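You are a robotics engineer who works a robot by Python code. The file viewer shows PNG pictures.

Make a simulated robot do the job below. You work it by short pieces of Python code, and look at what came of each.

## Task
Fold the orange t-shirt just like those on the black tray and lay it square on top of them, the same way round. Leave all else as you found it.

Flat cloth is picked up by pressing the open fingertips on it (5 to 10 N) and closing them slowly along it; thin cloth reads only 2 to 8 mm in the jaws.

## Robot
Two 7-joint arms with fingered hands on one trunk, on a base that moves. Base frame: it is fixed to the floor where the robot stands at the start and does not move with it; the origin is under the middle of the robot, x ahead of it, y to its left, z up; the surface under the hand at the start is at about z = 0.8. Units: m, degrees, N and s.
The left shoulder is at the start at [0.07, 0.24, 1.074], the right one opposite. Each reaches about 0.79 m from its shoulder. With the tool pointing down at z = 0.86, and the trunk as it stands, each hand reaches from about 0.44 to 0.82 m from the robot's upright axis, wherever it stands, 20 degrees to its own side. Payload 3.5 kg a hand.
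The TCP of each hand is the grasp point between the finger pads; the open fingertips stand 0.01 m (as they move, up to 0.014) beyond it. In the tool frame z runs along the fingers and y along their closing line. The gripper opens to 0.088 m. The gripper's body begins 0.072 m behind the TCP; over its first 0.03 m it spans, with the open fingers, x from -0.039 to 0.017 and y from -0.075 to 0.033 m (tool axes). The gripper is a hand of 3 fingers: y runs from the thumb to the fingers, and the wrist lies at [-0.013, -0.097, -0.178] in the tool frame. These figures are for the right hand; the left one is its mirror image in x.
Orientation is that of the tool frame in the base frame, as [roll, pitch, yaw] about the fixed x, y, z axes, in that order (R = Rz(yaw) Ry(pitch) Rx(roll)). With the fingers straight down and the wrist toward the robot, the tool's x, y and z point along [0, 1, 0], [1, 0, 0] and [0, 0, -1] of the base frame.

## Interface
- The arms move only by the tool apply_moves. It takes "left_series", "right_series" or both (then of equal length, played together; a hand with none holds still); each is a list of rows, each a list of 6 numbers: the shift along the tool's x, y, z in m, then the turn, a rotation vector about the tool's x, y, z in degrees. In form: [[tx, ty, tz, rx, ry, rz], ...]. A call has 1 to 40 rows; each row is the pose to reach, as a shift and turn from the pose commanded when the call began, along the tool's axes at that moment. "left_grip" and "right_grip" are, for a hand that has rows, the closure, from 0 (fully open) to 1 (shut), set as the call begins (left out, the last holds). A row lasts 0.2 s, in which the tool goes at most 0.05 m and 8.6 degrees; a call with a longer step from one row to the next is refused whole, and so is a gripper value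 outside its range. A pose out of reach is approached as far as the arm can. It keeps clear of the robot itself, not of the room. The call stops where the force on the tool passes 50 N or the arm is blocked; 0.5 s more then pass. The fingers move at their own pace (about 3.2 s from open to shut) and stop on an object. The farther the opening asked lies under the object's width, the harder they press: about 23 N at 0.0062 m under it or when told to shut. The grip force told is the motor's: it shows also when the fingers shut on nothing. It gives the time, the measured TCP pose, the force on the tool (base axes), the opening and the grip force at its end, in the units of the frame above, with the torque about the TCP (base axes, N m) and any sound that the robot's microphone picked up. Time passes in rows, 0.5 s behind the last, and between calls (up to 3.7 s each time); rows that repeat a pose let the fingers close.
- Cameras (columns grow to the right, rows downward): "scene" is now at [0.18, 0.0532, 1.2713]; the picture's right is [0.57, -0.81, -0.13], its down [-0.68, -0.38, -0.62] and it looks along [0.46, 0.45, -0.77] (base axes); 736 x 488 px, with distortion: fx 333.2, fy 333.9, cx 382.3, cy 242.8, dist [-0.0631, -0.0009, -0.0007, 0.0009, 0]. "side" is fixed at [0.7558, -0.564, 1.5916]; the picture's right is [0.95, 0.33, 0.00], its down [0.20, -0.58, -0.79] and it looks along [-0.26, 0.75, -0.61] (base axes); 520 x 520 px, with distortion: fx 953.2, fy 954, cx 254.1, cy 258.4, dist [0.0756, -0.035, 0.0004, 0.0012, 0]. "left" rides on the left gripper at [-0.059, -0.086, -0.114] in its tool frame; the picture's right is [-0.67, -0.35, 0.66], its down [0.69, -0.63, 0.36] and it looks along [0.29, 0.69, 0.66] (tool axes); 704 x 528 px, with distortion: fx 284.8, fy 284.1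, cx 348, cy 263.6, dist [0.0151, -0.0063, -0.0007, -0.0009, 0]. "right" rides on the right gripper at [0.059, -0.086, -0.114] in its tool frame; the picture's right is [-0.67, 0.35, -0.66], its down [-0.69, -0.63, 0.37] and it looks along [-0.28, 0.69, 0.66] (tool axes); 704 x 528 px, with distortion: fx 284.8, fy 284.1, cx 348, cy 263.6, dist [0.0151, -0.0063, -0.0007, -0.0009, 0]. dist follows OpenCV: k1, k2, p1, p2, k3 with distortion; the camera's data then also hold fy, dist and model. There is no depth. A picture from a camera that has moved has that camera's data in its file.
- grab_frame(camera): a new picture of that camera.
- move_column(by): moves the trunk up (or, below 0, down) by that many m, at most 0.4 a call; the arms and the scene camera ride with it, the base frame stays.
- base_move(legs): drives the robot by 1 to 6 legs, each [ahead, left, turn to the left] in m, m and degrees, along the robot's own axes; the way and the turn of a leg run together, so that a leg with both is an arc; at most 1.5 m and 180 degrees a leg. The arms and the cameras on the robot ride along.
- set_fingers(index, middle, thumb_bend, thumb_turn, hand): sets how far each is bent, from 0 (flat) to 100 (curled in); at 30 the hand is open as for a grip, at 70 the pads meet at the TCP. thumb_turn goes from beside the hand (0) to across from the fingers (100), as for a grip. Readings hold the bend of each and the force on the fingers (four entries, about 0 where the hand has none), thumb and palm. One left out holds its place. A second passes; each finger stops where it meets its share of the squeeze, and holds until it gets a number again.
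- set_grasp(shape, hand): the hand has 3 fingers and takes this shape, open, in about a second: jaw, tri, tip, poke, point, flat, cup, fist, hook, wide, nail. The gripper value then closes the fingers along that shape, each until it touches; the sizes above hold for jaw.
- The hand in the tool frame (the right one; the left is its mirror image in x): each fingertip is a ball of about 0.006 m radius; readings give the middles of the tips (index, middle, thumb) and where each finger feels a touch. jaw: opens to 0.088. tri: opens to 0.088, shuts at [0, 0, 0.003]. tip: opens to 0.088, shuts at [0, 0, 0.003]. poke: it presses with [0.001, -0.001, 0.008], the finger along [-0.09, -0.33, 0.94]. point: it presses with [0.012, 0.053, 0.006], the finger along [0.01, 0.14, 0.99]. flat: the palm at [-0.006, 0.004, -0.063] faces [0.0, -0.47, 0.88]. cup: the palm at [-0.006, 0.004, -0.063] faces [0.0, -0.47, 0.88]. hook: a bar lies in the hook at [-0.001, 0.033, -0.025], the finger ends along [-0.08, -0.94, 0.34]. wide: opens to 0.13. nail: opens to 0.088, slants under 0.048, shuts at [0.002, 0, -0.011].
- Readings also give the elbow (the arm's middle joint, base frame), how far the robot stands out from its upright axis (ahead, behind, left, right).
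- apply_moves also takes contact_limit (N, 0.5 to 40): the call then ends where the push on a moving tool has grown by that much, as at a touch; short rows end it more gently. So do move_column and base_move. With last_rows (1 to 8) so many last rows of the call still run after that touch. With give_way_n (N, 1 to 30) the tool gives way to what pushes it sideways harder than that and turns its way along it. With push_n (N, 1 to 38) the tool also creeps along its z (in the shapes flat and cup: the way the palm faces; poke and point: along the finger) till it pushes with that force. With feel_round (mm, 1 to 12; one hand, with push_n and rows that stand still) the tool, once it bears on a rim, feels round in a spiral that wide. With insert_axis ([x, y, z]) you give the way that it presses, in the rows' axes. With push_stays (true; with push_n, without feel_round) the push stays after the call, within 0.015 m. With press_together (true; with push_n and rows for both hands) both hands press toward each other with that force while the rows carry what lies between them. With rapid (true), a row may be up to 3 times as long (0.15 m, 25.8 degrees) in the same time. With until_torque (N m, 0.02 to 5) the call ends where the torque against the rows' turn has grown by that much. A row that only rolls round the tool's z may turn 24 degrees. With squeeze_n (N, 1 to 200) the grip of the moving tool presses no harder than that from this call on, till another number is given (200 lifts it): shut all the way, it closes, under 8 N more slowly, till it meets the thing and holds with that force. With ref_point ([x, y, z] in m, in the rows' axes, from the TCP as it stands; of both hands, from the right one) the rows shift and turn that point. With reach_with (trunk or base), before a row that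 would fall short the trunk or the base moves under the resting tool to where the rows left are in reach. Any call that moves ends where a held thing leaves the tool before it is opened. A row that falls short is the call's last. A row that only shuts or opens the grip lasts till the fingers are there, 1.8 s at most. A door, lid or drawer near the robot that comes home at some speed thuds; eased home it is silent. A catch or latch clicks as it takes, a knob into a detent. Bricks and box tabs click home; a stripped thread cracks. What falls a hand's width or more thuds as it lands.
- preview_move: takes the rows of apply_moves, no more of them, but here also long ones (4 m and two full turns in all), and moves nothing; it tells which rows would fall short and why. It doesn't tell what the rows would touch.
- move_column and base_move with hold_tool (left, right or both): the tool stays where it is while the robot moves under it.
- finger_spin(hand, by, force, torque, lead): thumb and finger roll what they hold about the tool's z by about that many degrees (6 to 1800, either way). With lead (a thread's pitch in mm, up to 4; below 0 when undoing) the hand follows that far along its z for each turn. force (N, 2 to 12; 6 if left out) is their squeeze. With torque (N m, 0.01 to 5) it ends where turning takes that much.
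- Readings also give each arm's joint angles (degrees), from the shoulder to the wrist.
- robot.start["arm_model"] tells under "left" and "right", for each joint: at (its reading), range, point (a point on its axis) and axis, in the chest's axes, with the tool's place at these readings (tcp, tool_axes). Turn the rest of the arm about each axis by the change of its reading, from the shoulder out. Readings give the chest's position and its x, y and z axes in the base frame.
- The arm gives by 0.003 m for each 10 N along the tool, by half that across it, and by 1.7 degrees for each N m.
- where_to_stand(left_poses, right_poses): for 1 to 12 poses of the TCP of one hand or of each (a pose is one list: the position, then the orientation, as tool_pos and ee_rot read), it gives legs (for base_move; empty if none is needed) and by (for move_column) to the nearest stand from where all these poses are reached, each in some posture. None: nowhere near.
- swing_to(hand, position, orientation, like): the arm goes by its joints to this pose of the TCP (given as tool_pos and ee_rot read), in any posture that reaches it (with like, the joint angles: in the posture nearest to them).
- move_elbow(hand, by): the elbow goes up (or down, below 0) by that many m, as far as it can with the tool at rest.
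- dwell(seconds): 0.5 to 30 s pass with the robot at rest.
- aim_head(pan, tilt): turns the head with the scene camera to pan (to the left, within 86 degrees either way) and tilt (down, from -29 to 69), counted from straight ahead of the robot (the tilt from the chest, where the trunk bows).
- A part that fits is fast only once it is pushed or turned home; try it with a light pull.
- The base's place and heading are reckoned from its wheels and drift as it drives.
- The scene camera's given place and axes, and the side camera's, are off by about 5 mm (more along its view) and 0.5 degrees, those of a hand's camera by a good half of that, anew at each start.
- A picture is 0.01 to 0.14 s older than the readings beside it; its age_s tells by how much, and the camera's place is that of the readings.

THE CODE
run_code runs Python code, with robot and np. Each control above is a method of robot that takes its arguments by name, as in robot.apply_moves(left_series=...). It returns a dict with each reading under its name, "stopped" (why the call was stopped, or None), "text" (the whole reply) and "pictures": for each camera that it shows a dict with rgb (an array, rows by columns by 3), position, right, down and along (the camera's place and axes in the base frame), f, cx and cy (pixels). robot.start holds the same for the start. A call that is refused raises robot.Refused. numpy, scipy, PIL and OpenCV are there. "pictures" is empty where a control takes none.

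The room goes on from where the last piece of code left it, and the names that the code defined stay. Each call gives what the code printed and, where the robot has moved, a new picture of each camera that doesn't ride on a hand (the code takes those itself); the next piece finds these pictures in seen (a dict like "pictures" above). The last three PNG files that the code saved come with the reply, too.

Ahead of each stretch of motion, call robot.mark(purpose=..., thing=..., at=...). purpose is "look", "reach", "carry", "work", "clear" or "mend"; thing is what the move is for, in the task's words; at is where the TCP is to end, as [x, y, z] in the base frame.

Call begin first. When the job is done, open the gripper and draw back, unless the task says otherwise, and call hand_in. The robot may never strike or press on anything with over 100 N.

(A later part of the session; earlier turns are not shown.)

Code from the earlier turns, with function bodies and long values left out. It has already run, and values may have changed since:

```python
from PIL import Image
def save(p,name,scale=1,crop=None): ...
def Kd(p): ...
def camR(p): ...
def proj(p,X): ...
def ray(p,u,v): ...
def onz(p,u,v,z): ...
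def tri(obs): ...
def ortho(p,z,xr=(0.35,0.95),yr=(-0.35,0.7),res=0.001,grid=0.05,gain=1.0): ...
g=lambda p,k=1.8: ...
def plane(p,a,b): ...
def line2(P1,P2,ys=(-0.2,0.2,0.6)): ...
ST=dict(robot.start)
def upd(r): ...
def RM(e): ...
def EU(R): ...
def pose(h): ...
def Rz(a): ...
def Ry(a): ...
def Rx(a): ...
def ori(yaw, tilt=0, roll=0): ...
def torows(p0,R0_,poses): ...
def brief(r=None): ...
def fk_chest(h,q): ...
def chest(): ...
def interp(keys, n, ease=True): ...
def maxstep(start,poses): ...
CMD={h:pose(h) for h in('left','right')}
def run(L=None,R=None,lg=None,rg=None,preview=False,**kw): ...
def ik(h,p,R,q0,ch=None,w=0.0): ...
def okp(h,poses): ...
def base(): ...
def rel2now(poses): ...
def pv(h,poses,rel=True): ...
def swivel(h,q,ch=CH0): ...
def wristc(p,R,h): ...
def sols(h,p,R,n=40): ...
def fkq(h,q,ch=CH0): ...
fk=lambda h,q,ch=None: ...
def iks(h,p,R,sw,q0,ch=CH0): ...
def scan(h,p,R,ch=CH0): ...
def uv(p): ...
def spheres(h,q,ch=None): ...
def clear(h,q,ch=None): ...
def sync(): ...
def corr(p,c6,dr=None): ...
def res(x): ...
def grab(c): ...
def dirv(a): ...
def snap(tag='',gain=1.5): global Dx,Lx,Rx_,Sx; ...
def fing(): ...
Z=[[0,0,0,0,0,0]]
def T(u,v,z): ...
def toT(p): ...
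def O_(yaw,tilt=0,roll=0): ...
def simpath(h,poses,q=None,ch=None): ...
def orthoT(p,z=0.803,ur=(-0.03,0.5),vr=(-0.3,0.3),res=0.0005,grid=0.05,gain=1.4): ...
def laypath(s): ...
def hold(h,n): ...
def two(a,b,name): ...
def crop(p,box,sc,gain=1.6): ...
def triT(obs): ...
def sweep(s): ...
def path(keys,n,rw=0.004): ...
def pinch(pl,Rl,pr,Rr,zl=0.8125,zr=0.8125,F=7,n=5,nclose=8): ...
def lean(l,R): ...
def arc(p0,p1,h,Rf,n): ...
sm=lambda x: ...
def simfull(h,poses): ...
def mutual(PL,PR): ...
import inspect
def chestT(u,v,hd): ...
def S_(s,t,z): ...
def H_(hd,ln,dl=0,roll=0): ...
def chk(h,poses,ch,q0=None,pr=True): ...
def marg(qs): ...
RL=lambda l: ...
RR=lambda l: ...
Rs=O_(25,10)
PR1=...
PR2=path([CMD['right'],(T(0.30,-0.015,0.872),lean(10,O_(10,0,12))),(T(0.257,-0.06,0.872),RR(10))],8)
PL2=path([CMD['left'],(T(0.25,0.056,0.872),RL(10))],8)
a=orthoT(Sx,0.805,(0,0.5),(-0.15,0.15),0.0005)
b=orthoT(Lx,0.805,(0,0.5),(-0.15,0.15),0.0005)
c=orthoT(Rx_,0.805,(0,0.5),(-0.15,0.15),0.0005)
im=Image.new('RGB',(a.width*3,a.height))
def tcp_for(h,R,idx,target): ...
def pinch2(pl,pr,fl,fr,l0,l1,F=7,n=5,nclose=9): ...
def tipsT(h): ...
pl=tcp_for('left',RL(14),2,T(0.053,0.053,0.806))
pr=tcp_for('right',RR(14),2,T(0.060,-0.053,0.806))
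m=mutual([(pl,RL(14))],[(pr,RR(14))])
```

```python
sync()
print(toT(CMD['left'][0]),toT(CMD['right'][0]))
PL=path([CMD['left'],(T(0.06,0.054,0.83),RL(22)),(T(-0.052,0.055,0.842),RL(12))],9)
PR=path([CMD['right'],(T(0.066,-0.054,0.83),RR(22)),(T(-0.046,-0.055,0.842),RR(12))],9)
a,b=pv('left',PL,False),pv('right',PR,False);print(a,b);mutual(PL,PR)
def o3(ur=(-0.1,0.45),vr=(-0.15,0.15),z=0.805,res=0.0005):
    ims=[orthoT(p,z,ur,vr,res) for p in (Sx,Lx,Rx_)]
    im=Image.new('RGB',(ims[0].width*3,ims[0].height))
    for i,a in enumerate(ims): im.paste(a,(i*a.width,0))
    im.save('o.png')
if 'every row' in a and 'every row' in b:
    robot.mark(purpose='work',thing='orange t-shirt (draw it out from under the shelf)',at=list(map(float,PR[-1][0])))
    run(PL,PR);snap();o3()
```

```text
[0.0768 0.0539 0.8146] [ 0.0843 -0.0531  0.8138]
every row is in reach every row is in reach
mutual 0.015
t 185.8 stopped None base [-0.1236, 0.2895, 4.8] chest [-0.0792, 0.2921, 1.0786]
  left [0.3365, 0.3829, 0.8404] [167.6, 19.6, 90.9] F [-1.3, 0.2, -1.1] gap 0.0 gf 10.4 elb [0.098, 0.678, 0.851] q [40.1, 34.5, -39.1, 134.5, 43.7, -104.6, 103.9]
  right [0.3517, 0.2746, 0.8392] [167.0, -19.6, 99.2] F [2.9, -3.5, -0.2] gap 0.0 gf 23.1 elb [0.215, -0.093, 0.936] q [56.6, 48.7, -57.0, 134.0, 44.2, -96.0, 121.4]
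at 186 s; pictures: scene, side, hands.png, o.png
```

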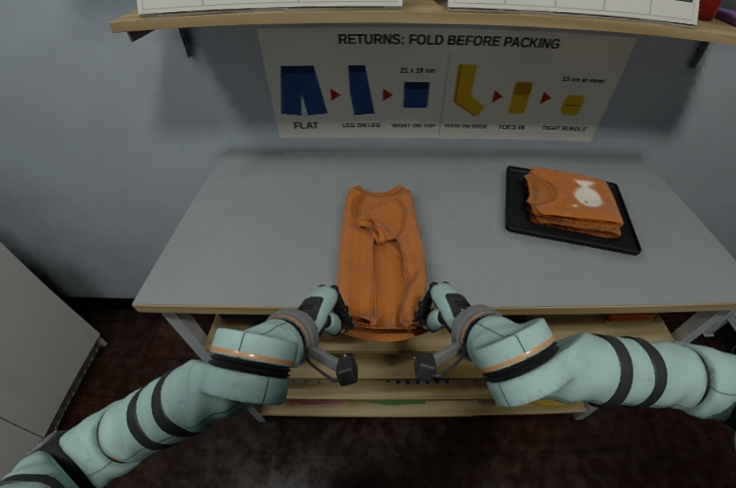

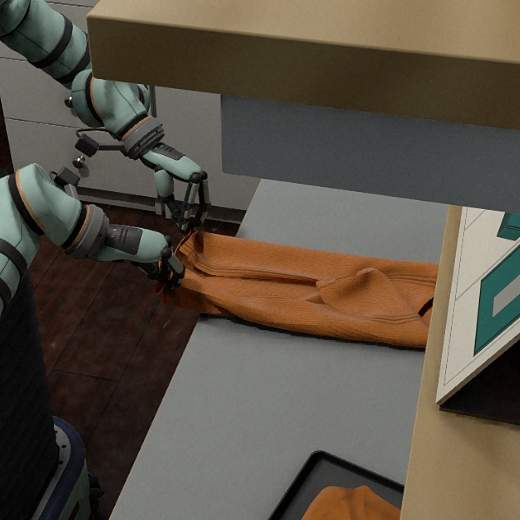

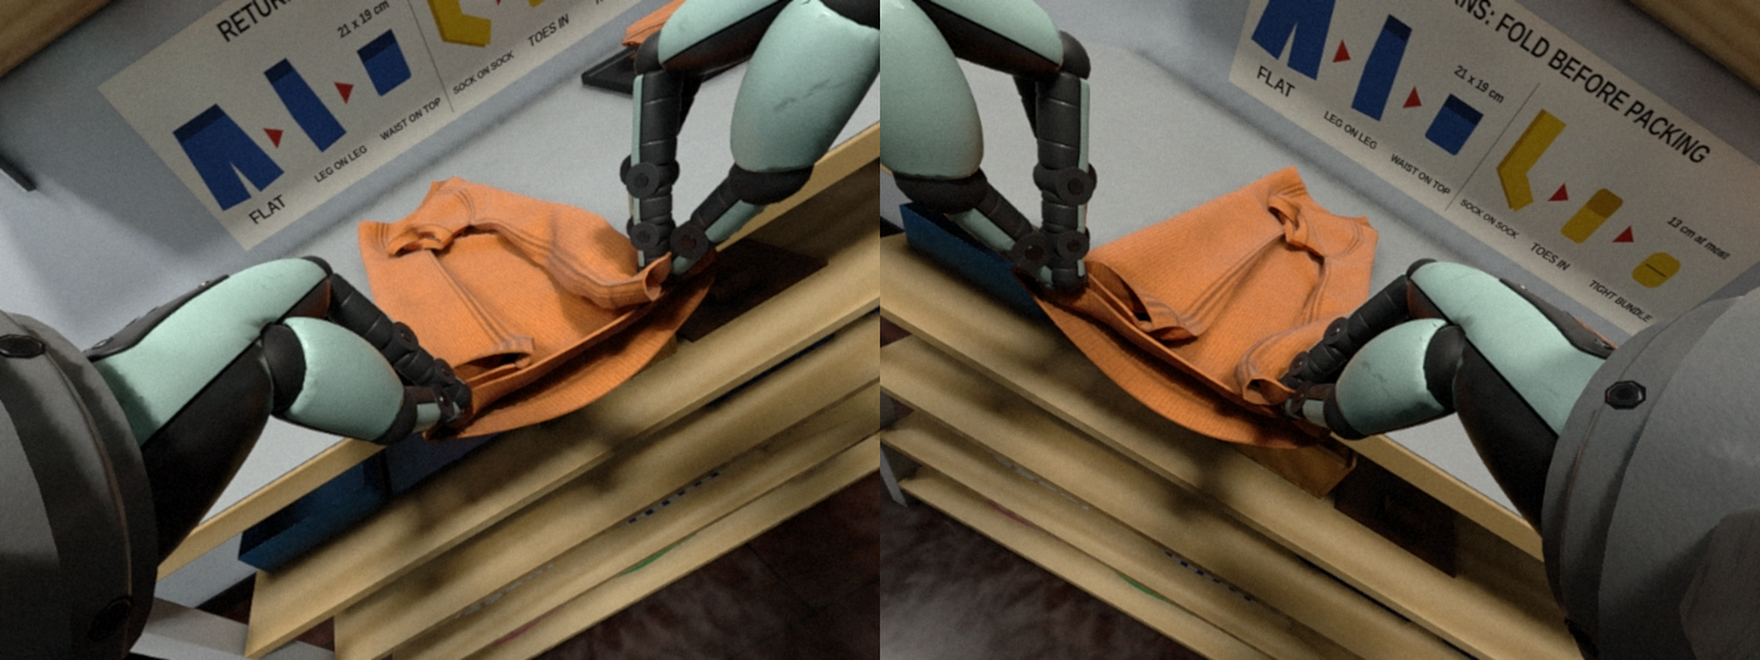

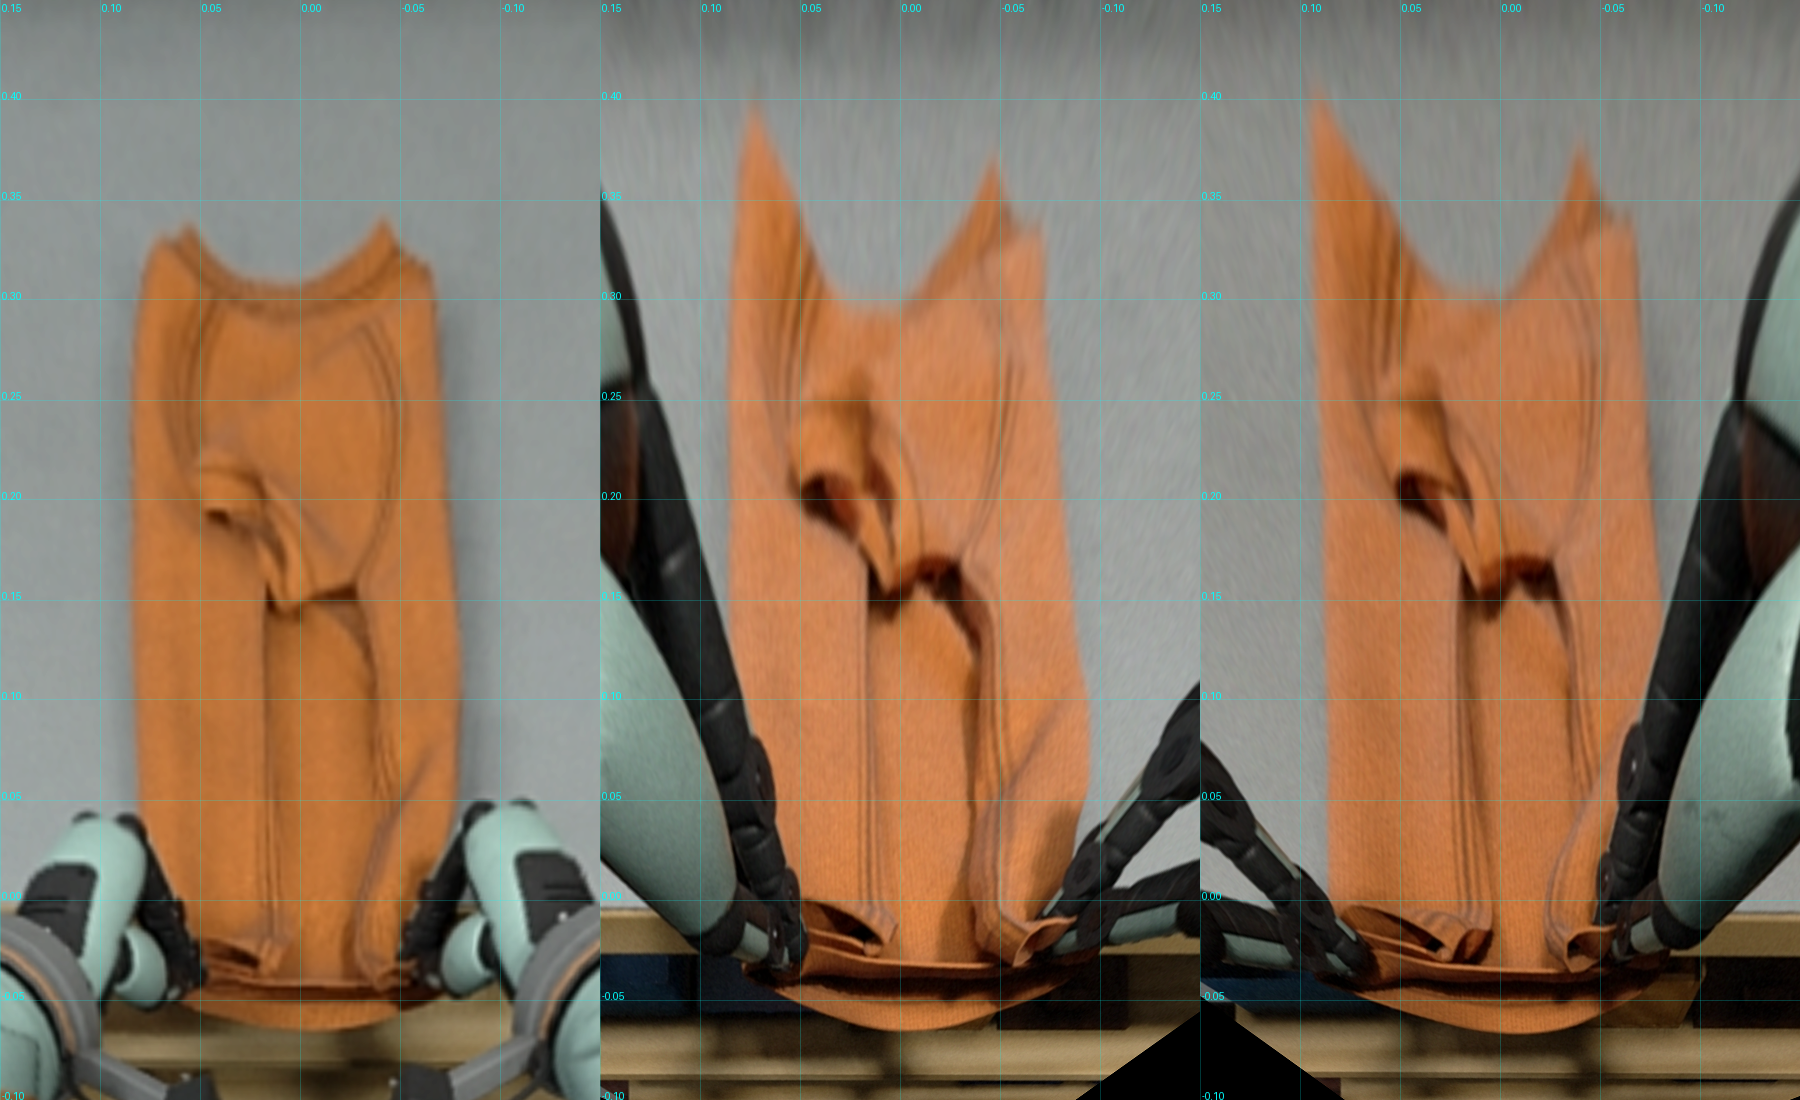

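```python
fing()
two(crop(Rx_,(60,150,260,360),4,1.8),crop(Lx,(440,130,640,340),4,1.8),'a.png')
two(crop(Lx,(290,240,490,380),4,1.8),crop(Rx_,(220,240,420,380),4,1.8),'b.png')
crop(Dx,(130,180,330,350),6,1.4).save('c.png')
```

```text
left ff [0.0, 0.0, 0.0, 0.0, 0.0, 0.0] tips [[-0.0049, -0.004, 0.0009], [0.0096, 0.0017, 0.0035], [0.0018, -0.0035, 0.0025]]
    right ff [0.1, 0.1, 0.1, 0.0, 0.1, 0.0] tips [[0.0057, -0.0036, 0.0019], [-0.008, 0.0058, 0.0041], [-0.0022, -0.0035, 0.0017]]
at 186 s; pictures: a.png, b.png, c.png
```

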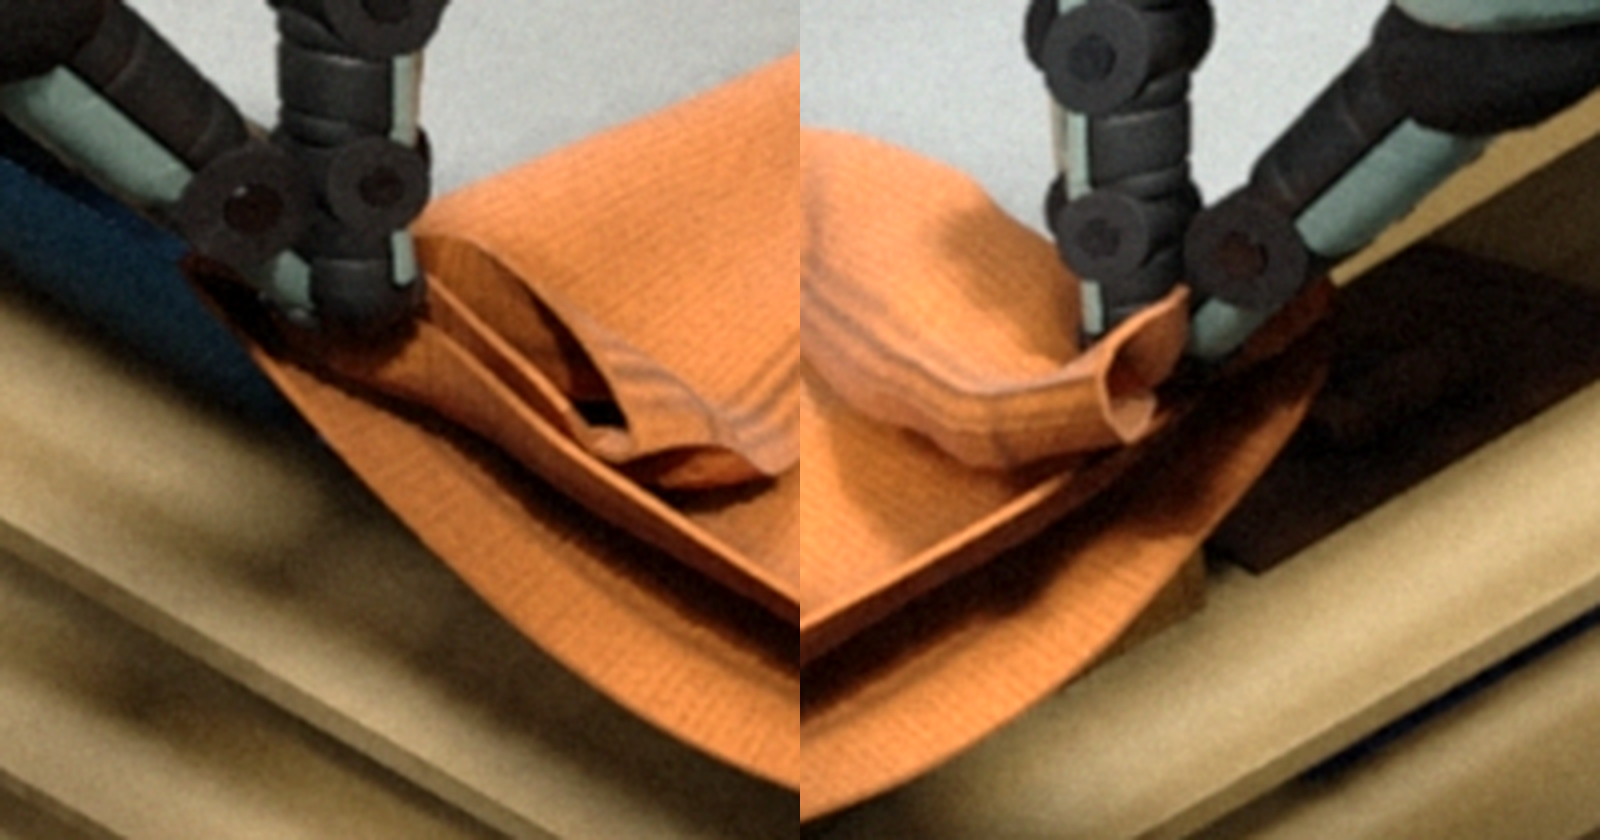

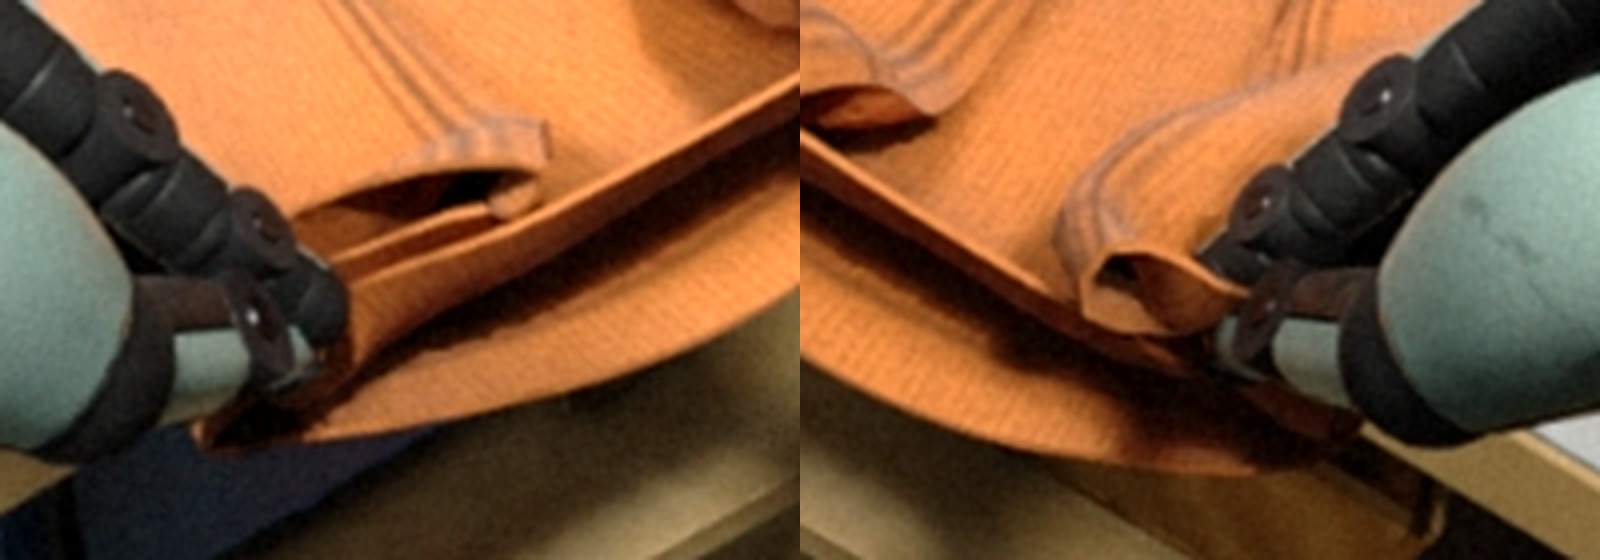

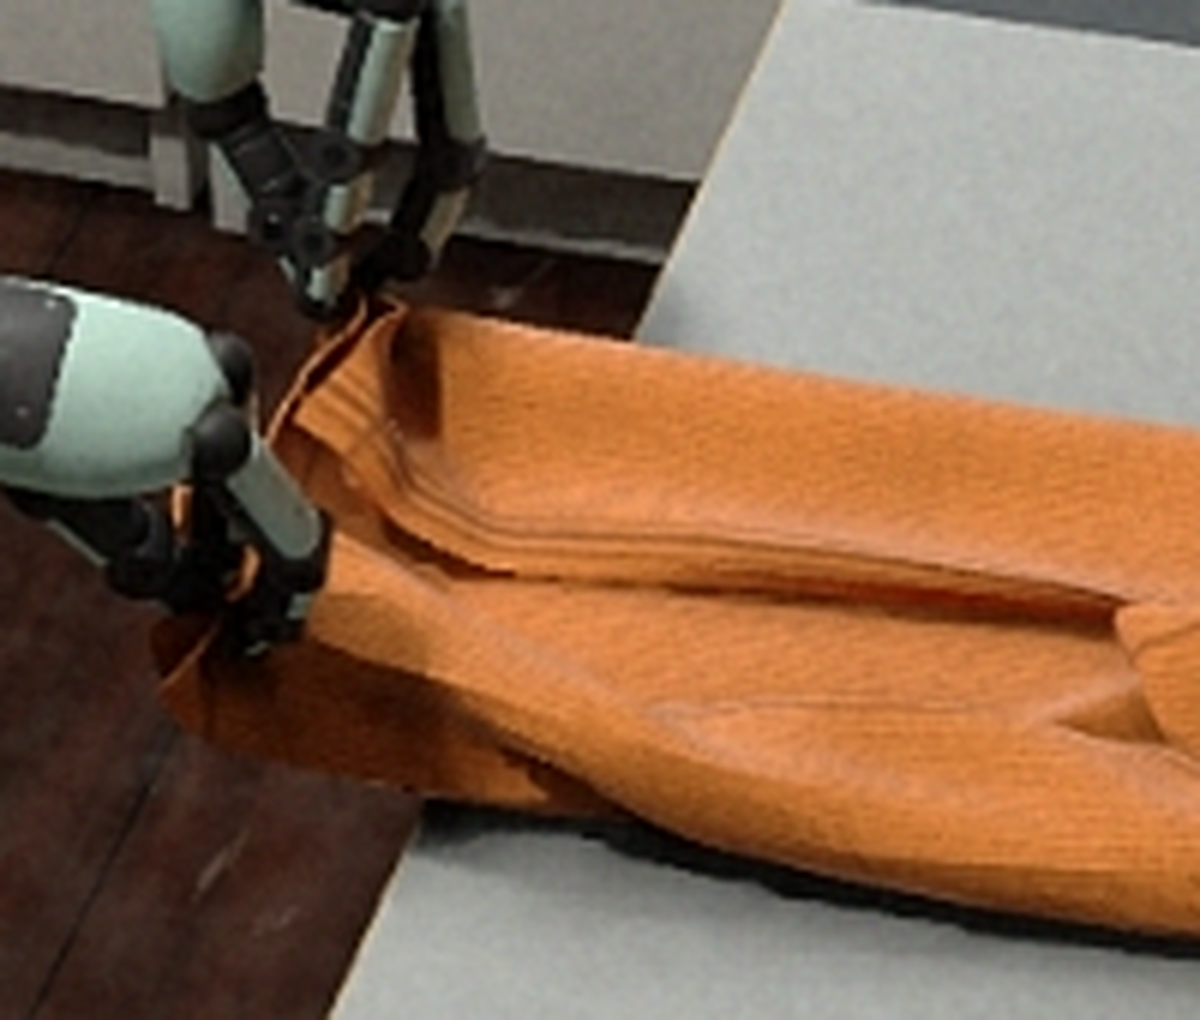

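```python
PL=path([CMD['left'],(T(-0.022,0.057,0.882),RL(12)),(T(0.045,0.062,0.935),RL(8))],9)
PR=path([CMD['right'],(T(-0.016,-0.053,0.882),RR(12)),(T(0.050,-0.048,0.935),RR(8))],9)
a,b=pv('left',PL,False),pv('right',PR,False);print(a,b);mutual(PL,PR)
if 'every row' in a and 'every row' in b:
    robot.mark(purpose='work',thing='orange t-shirt (fold the hem up to the collar)',at=list(map(float,T(0.225,-0.048,0.935))))
    r=run(PL,PR)
    if not r['stopped']:
        r=upd(robot.base_move(legs=[[0.172,0,0]]));brief(r);sync()
    snap();o3((0,0.42))
```

```text
every row is in reach every row is in reach
mutual 0.017
t 188.3 stopped None base [-0.1236, 0.2895, 4.8] chest [-0.0783, 0.2922, 1.0786]
  left [0.4332, 0.3982, 0.9325] [171.9, 19.7, 92.1] F [-0.9, -1.8, -0.8] gap 0.0 gf 10.6 elb [0.181, 0.664, 0.924] q [59.9, 34.7, -27.8, 116.6, 68.0, -109.0, 98.9]
  right [0.446, 0.2897, 0.9334] [171.2, -20.0, 97.6] F [-1.0, -4.9, 0.6] gap 0.0 gf 23.0 elb [0.264, -0.063, 1.009] q [74.3, 48.2, -48.7, 115.7, 68.0, -92.0, 109.4]
t 190.3 stopped None base [0.0491, 0.3047, 4.5] chest [0.0949, 0.3062, 1.0784]
  left [0.6071, 0.4107, 0.9316] [172.0, 19.7, 91.9] F [-2.2, -1.8, 0.4] gap 0.0 gf 10.2 elb [0.354, 0.676, 0.924] q [60.0, 34.7, -27.8, 116.4, 67.9, -108.9, 98.8]
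  right [0.6195, 0.3021, 0.9316] [171.3, -20.0, 97.5] F [2.1, -1.2, 0.4] gap 0.0 gf 23.0 elb [0.434, -0.05, 1.008] q [74.2, 48.2, -48.8, 115.6, 67.9, -91.8, 109.3]
at 191 s; pictures: scene, side, hands.png, o.png
```

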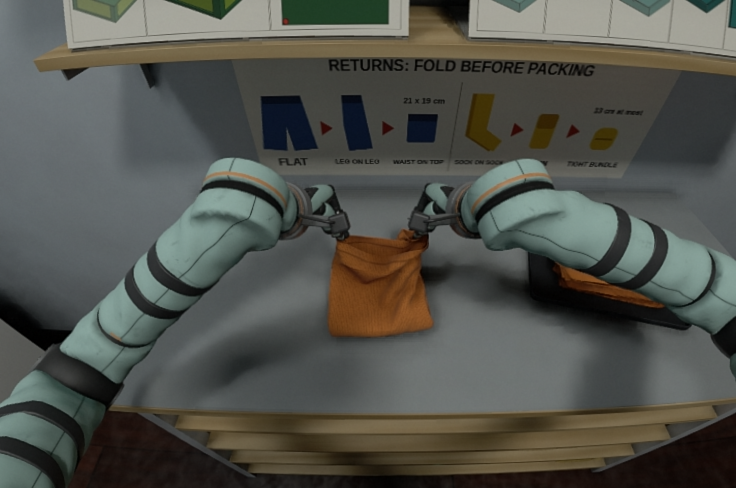

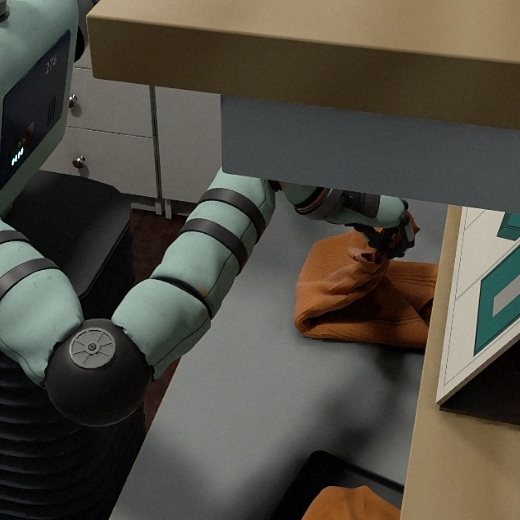

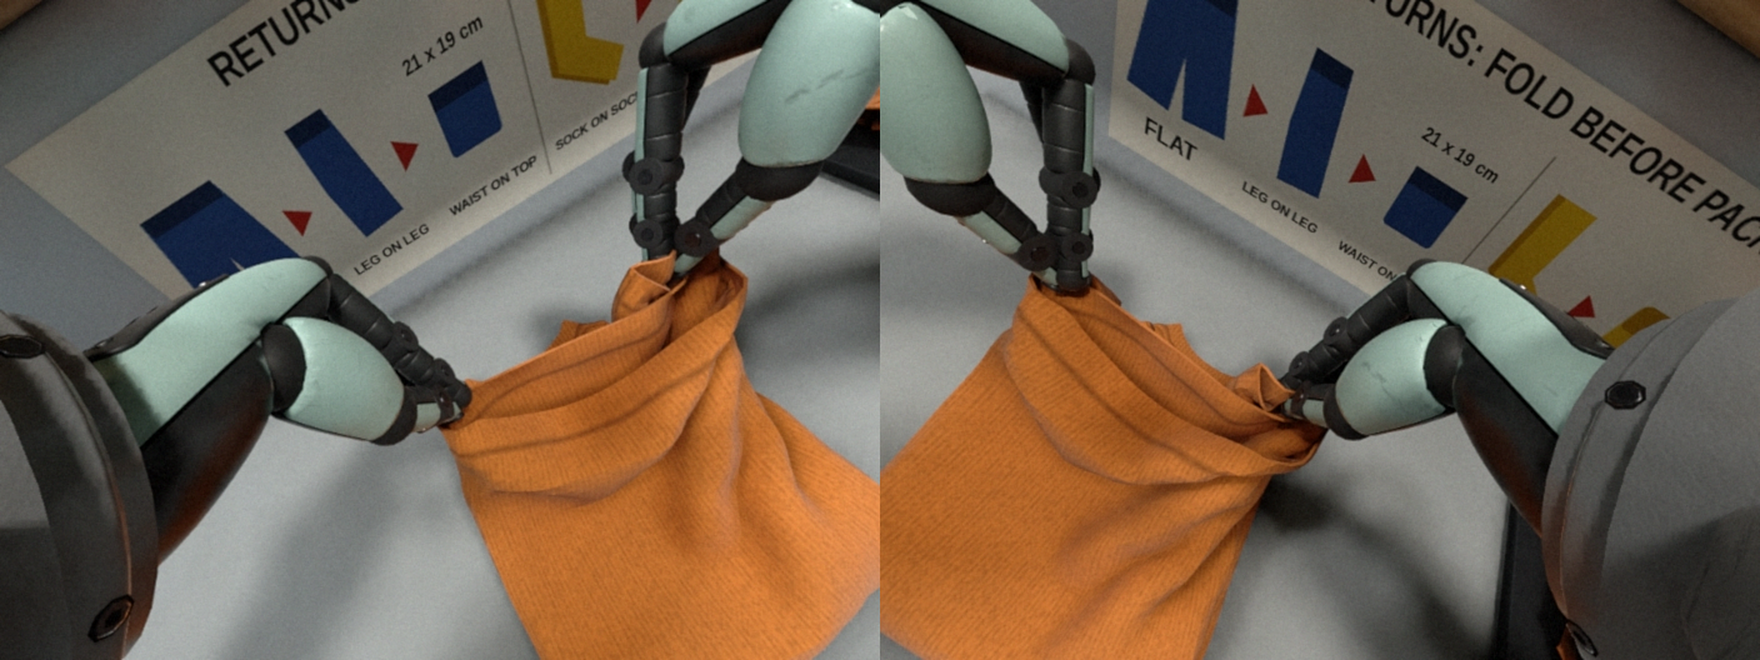

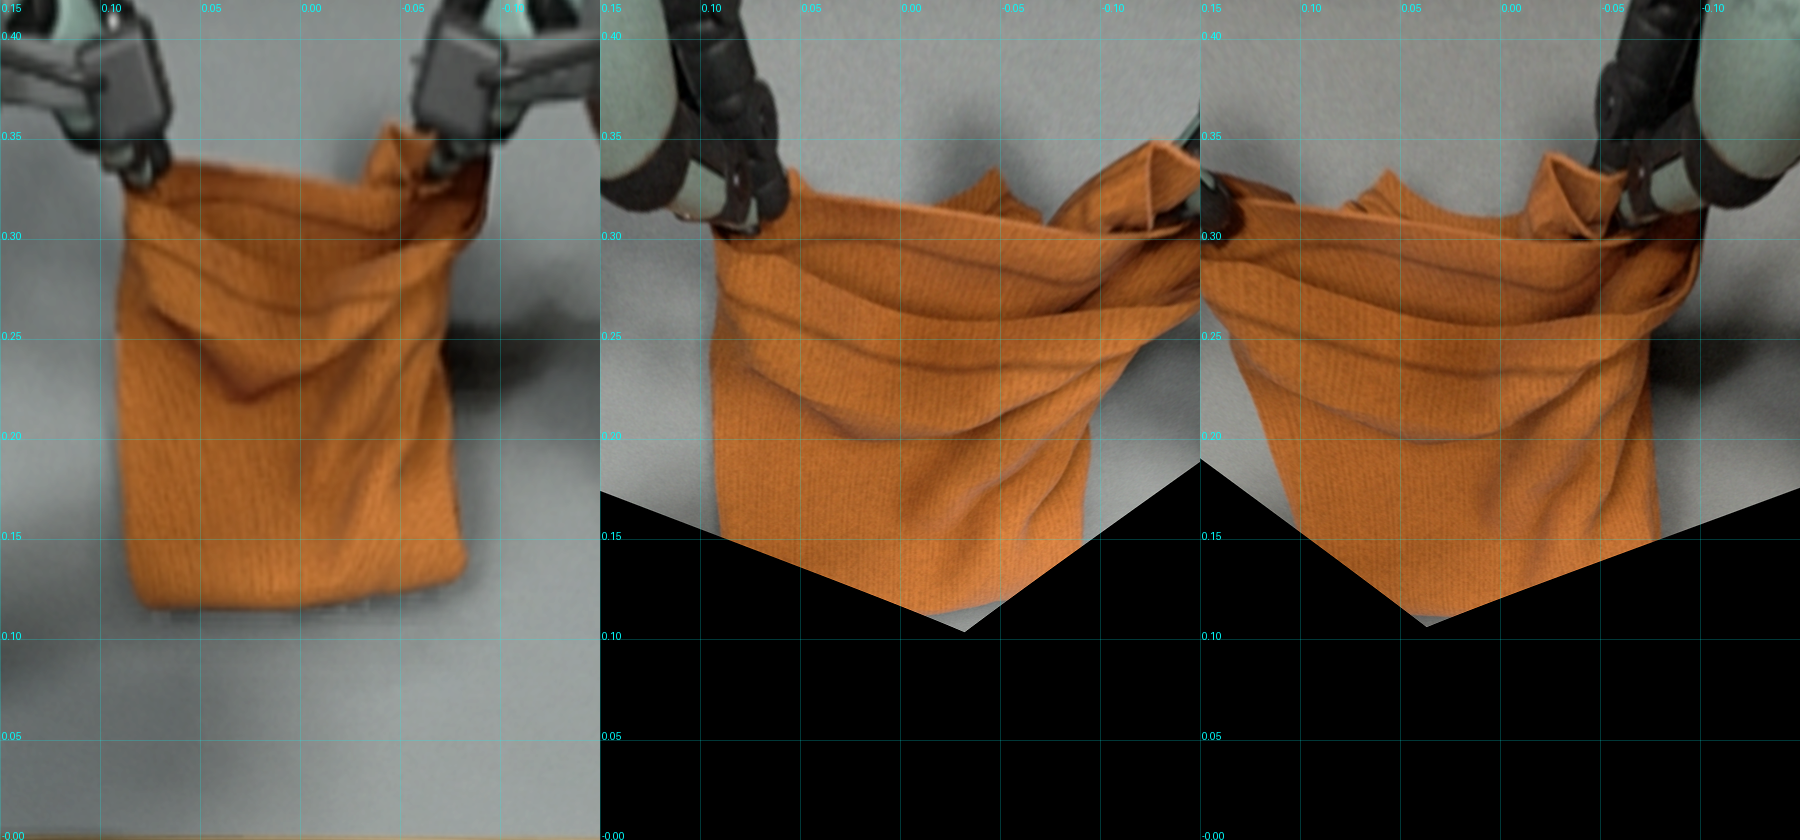

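```python
PL=path([CMD['left'],(T(0.275,0.065,0.89),RL(0)),(T(0.306,0.066,0.852),RL(-10)),(T(0.314,0.066,0.833),RL(-15))],10)
PR=path([CMD['right'],(T(0.272,-0.046,0.888),RR(0)),(T(0.298,-0.045,0.852),RR(-10)),(T(0.305,-0.045,0.833),RR(-15))],10)
a,b=pv('left',PL,False),pv('right',PR,False);print(a,b);mutual(PL,PR)
s=min(simfull('left',PL),simfull('right',PR))
if 'every row' in a and 'every row' in b and s>0.035:
    robot.mark(purpose='work',thing='orange t-shirt (fold the hem up to the collar)',at=list(map(float,PR[-1][0])))
    r=run(PL,PR)
    snap();o3((0.05,0.42),z=0.812)
```

```text
every row is in reach every row is in reach
mutual 0.017
left shelf 0.058 table 0.038 err 0.0 [ 69.  25. -28.  69.  75. -96.  74.]
right shelf 0.061 table 0.038 err 0.0 [ 78.  32. -50.  70.  85. -83.  80.]
t 193.2 stopped None base [0.0489, 0.3047, 4.5] chest [0.0938, 0.3062, 1.0786]
  left [0.6986, 0.4255, 0.8345] [-164.4, 19.5, 100.1] F [-3.1, 0.1, -0.8] gap 0.0 gf 10.8 elb [0.39, 0.623, 0.945] q [69.1, 25.9, -28.5, 70.8, 75.8, -96.1, 74.9]
  right [0.6992, 0.3144, 0.8343] [-164.4, -19.2, 89.4] F [2.1, -2.2, 1.6] gap 0.0 gf 22.9 elb [0.454, 0.027, 0.993] q [78.3, 33.2, -50.9, 71.8, 84.6, -82.6, 81.4]
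at 193 s; pictures: scene, side, hands.png, o.png
```

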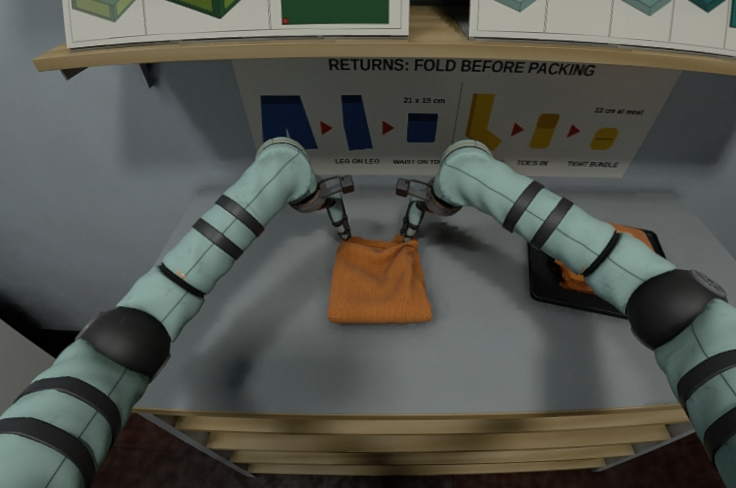

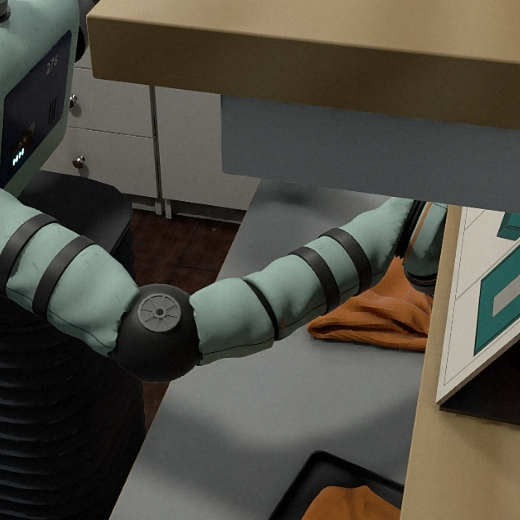

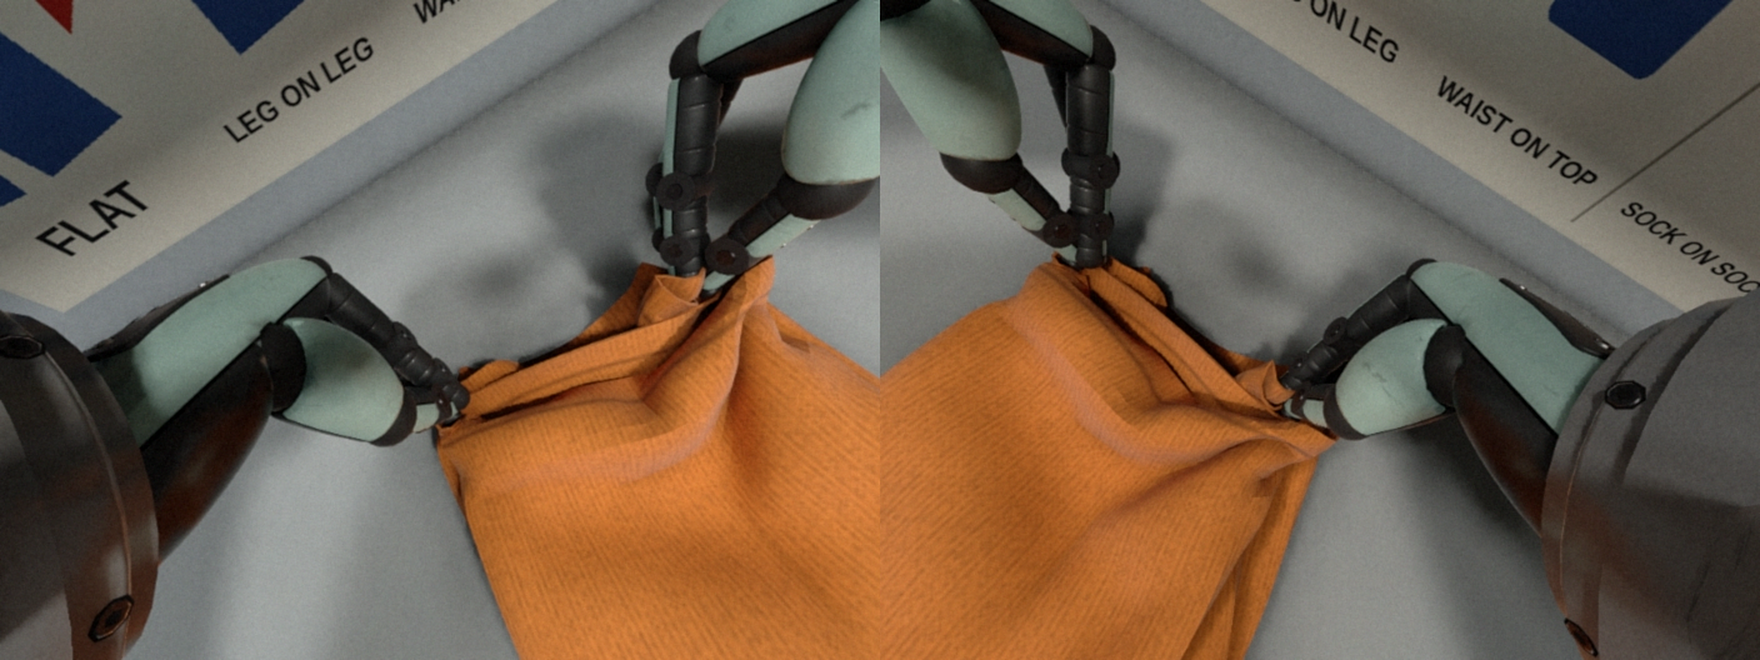

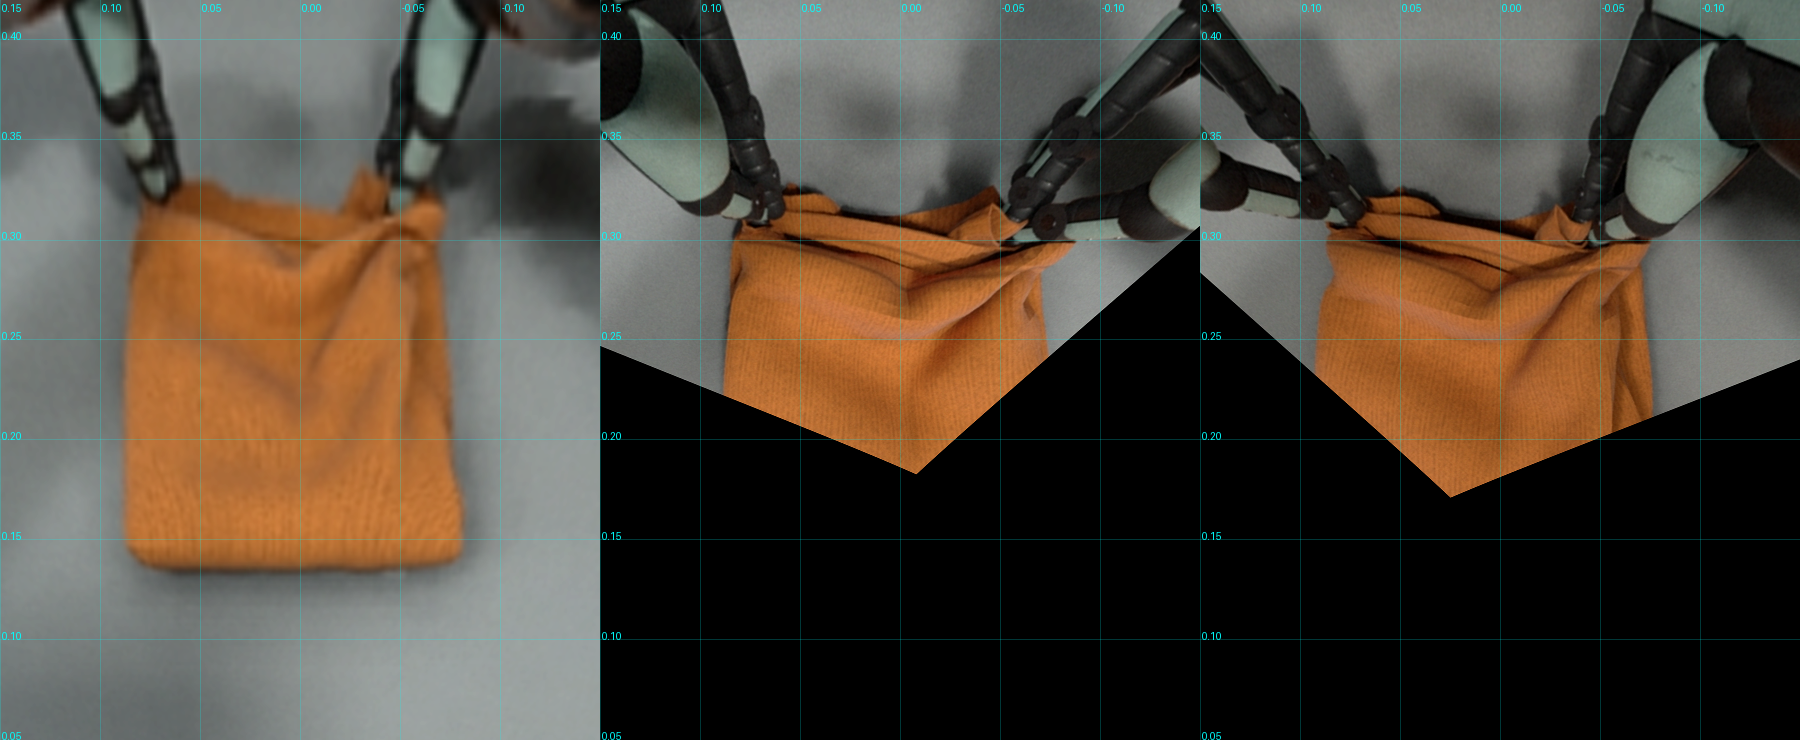

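```python
def rel_path(p,f,dv):
    u,v,z=toT(p)
    P=[(T(u+0.0028*(i+1),v+dv*(i+1)/8,z-0.0003*(i+1)),f(-15)) for i in range(8)]
    P+=path([P[-1],(T(u+0.033,v+dv,z+0.006),f(-12)),(T(u+0.028,v+dv,0.868),f(-3))],6)
    return P
PL=rel_path(CMD['left'][0],RL,0.0);PR=rel_path(CMD['right'][0],RR,-0.006)
a,b=pv('left',PL,False),pv('right',PR,False);print(a,b);mutual(PL,PR)
s=min(simfull('left',PL),simfull('right',PR))
if 'every row' in a and 'every row' in b and s>0.035:
    robot.mark(purpose='clear',thing='hem of the orange t-shirt',at=list(map(float,PR[-1][0])))
    r=run(PL,PR,lg=0.48,rg=0.48);fing()
    snap();o3((0.1,0.42),z=0.812,res=0.0004,vr=(-0.12,0.12))
```

```text
every row is in reach every row is in reach
mutual 0.019
left shelf 0.049 table 0.035 err 0.0 [ 70.  27. -28.  73.  67. -87.  71.]
right shelf 0.051 table 0.035 err 0.0 [ 79.  35. -50.  74.  74. -76.  79.]
t 196.3 stopped None base [0.0489, 0.3047, 4.5] chest [0.0938, 0.3061, 1.0786]
  left [0.7261, 0.4277, 0.8695] [-176.9, 20.0, 95.9] F [-1.9, -1.4, 0.0] gap 0.0444 gf 0.1 elb [0.391, 0.629, 0.951] q [69.7, 27.3, -28.3, 74.7, 66.8, -88.2, 72.0]
  right [0.7273, 0.3101, 0.8684] [-176.9, -20.2, 93.7] F [1.3, -4.0, -0.5] gap 0.0453 gf 0.0 elb [0.453, 0.0151, 0.999] q [78.3, 35.7, -49.5, 76.2, 74.3, -76.0, 80.5]
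    left ff [0.1, 0.0, 0.0, 0.0, 0.1, 0.0] tips [[-0.0046, 0.0276, 0.0037], [0.0084, 0.0297, 0.0026], [0.0002, -0.0297, 0.0017]]
    right ff [0.0, 0.0, 0.0, 0.0, 0.0, 0.0] tips [[0.005, 0.0289, 0.0031], [-0.0093, 0.0293, 0.0028], [0.0005, -0.0294, 0.0036]]
at 196 s; pictures: scene, side, hands.png, o.png
```

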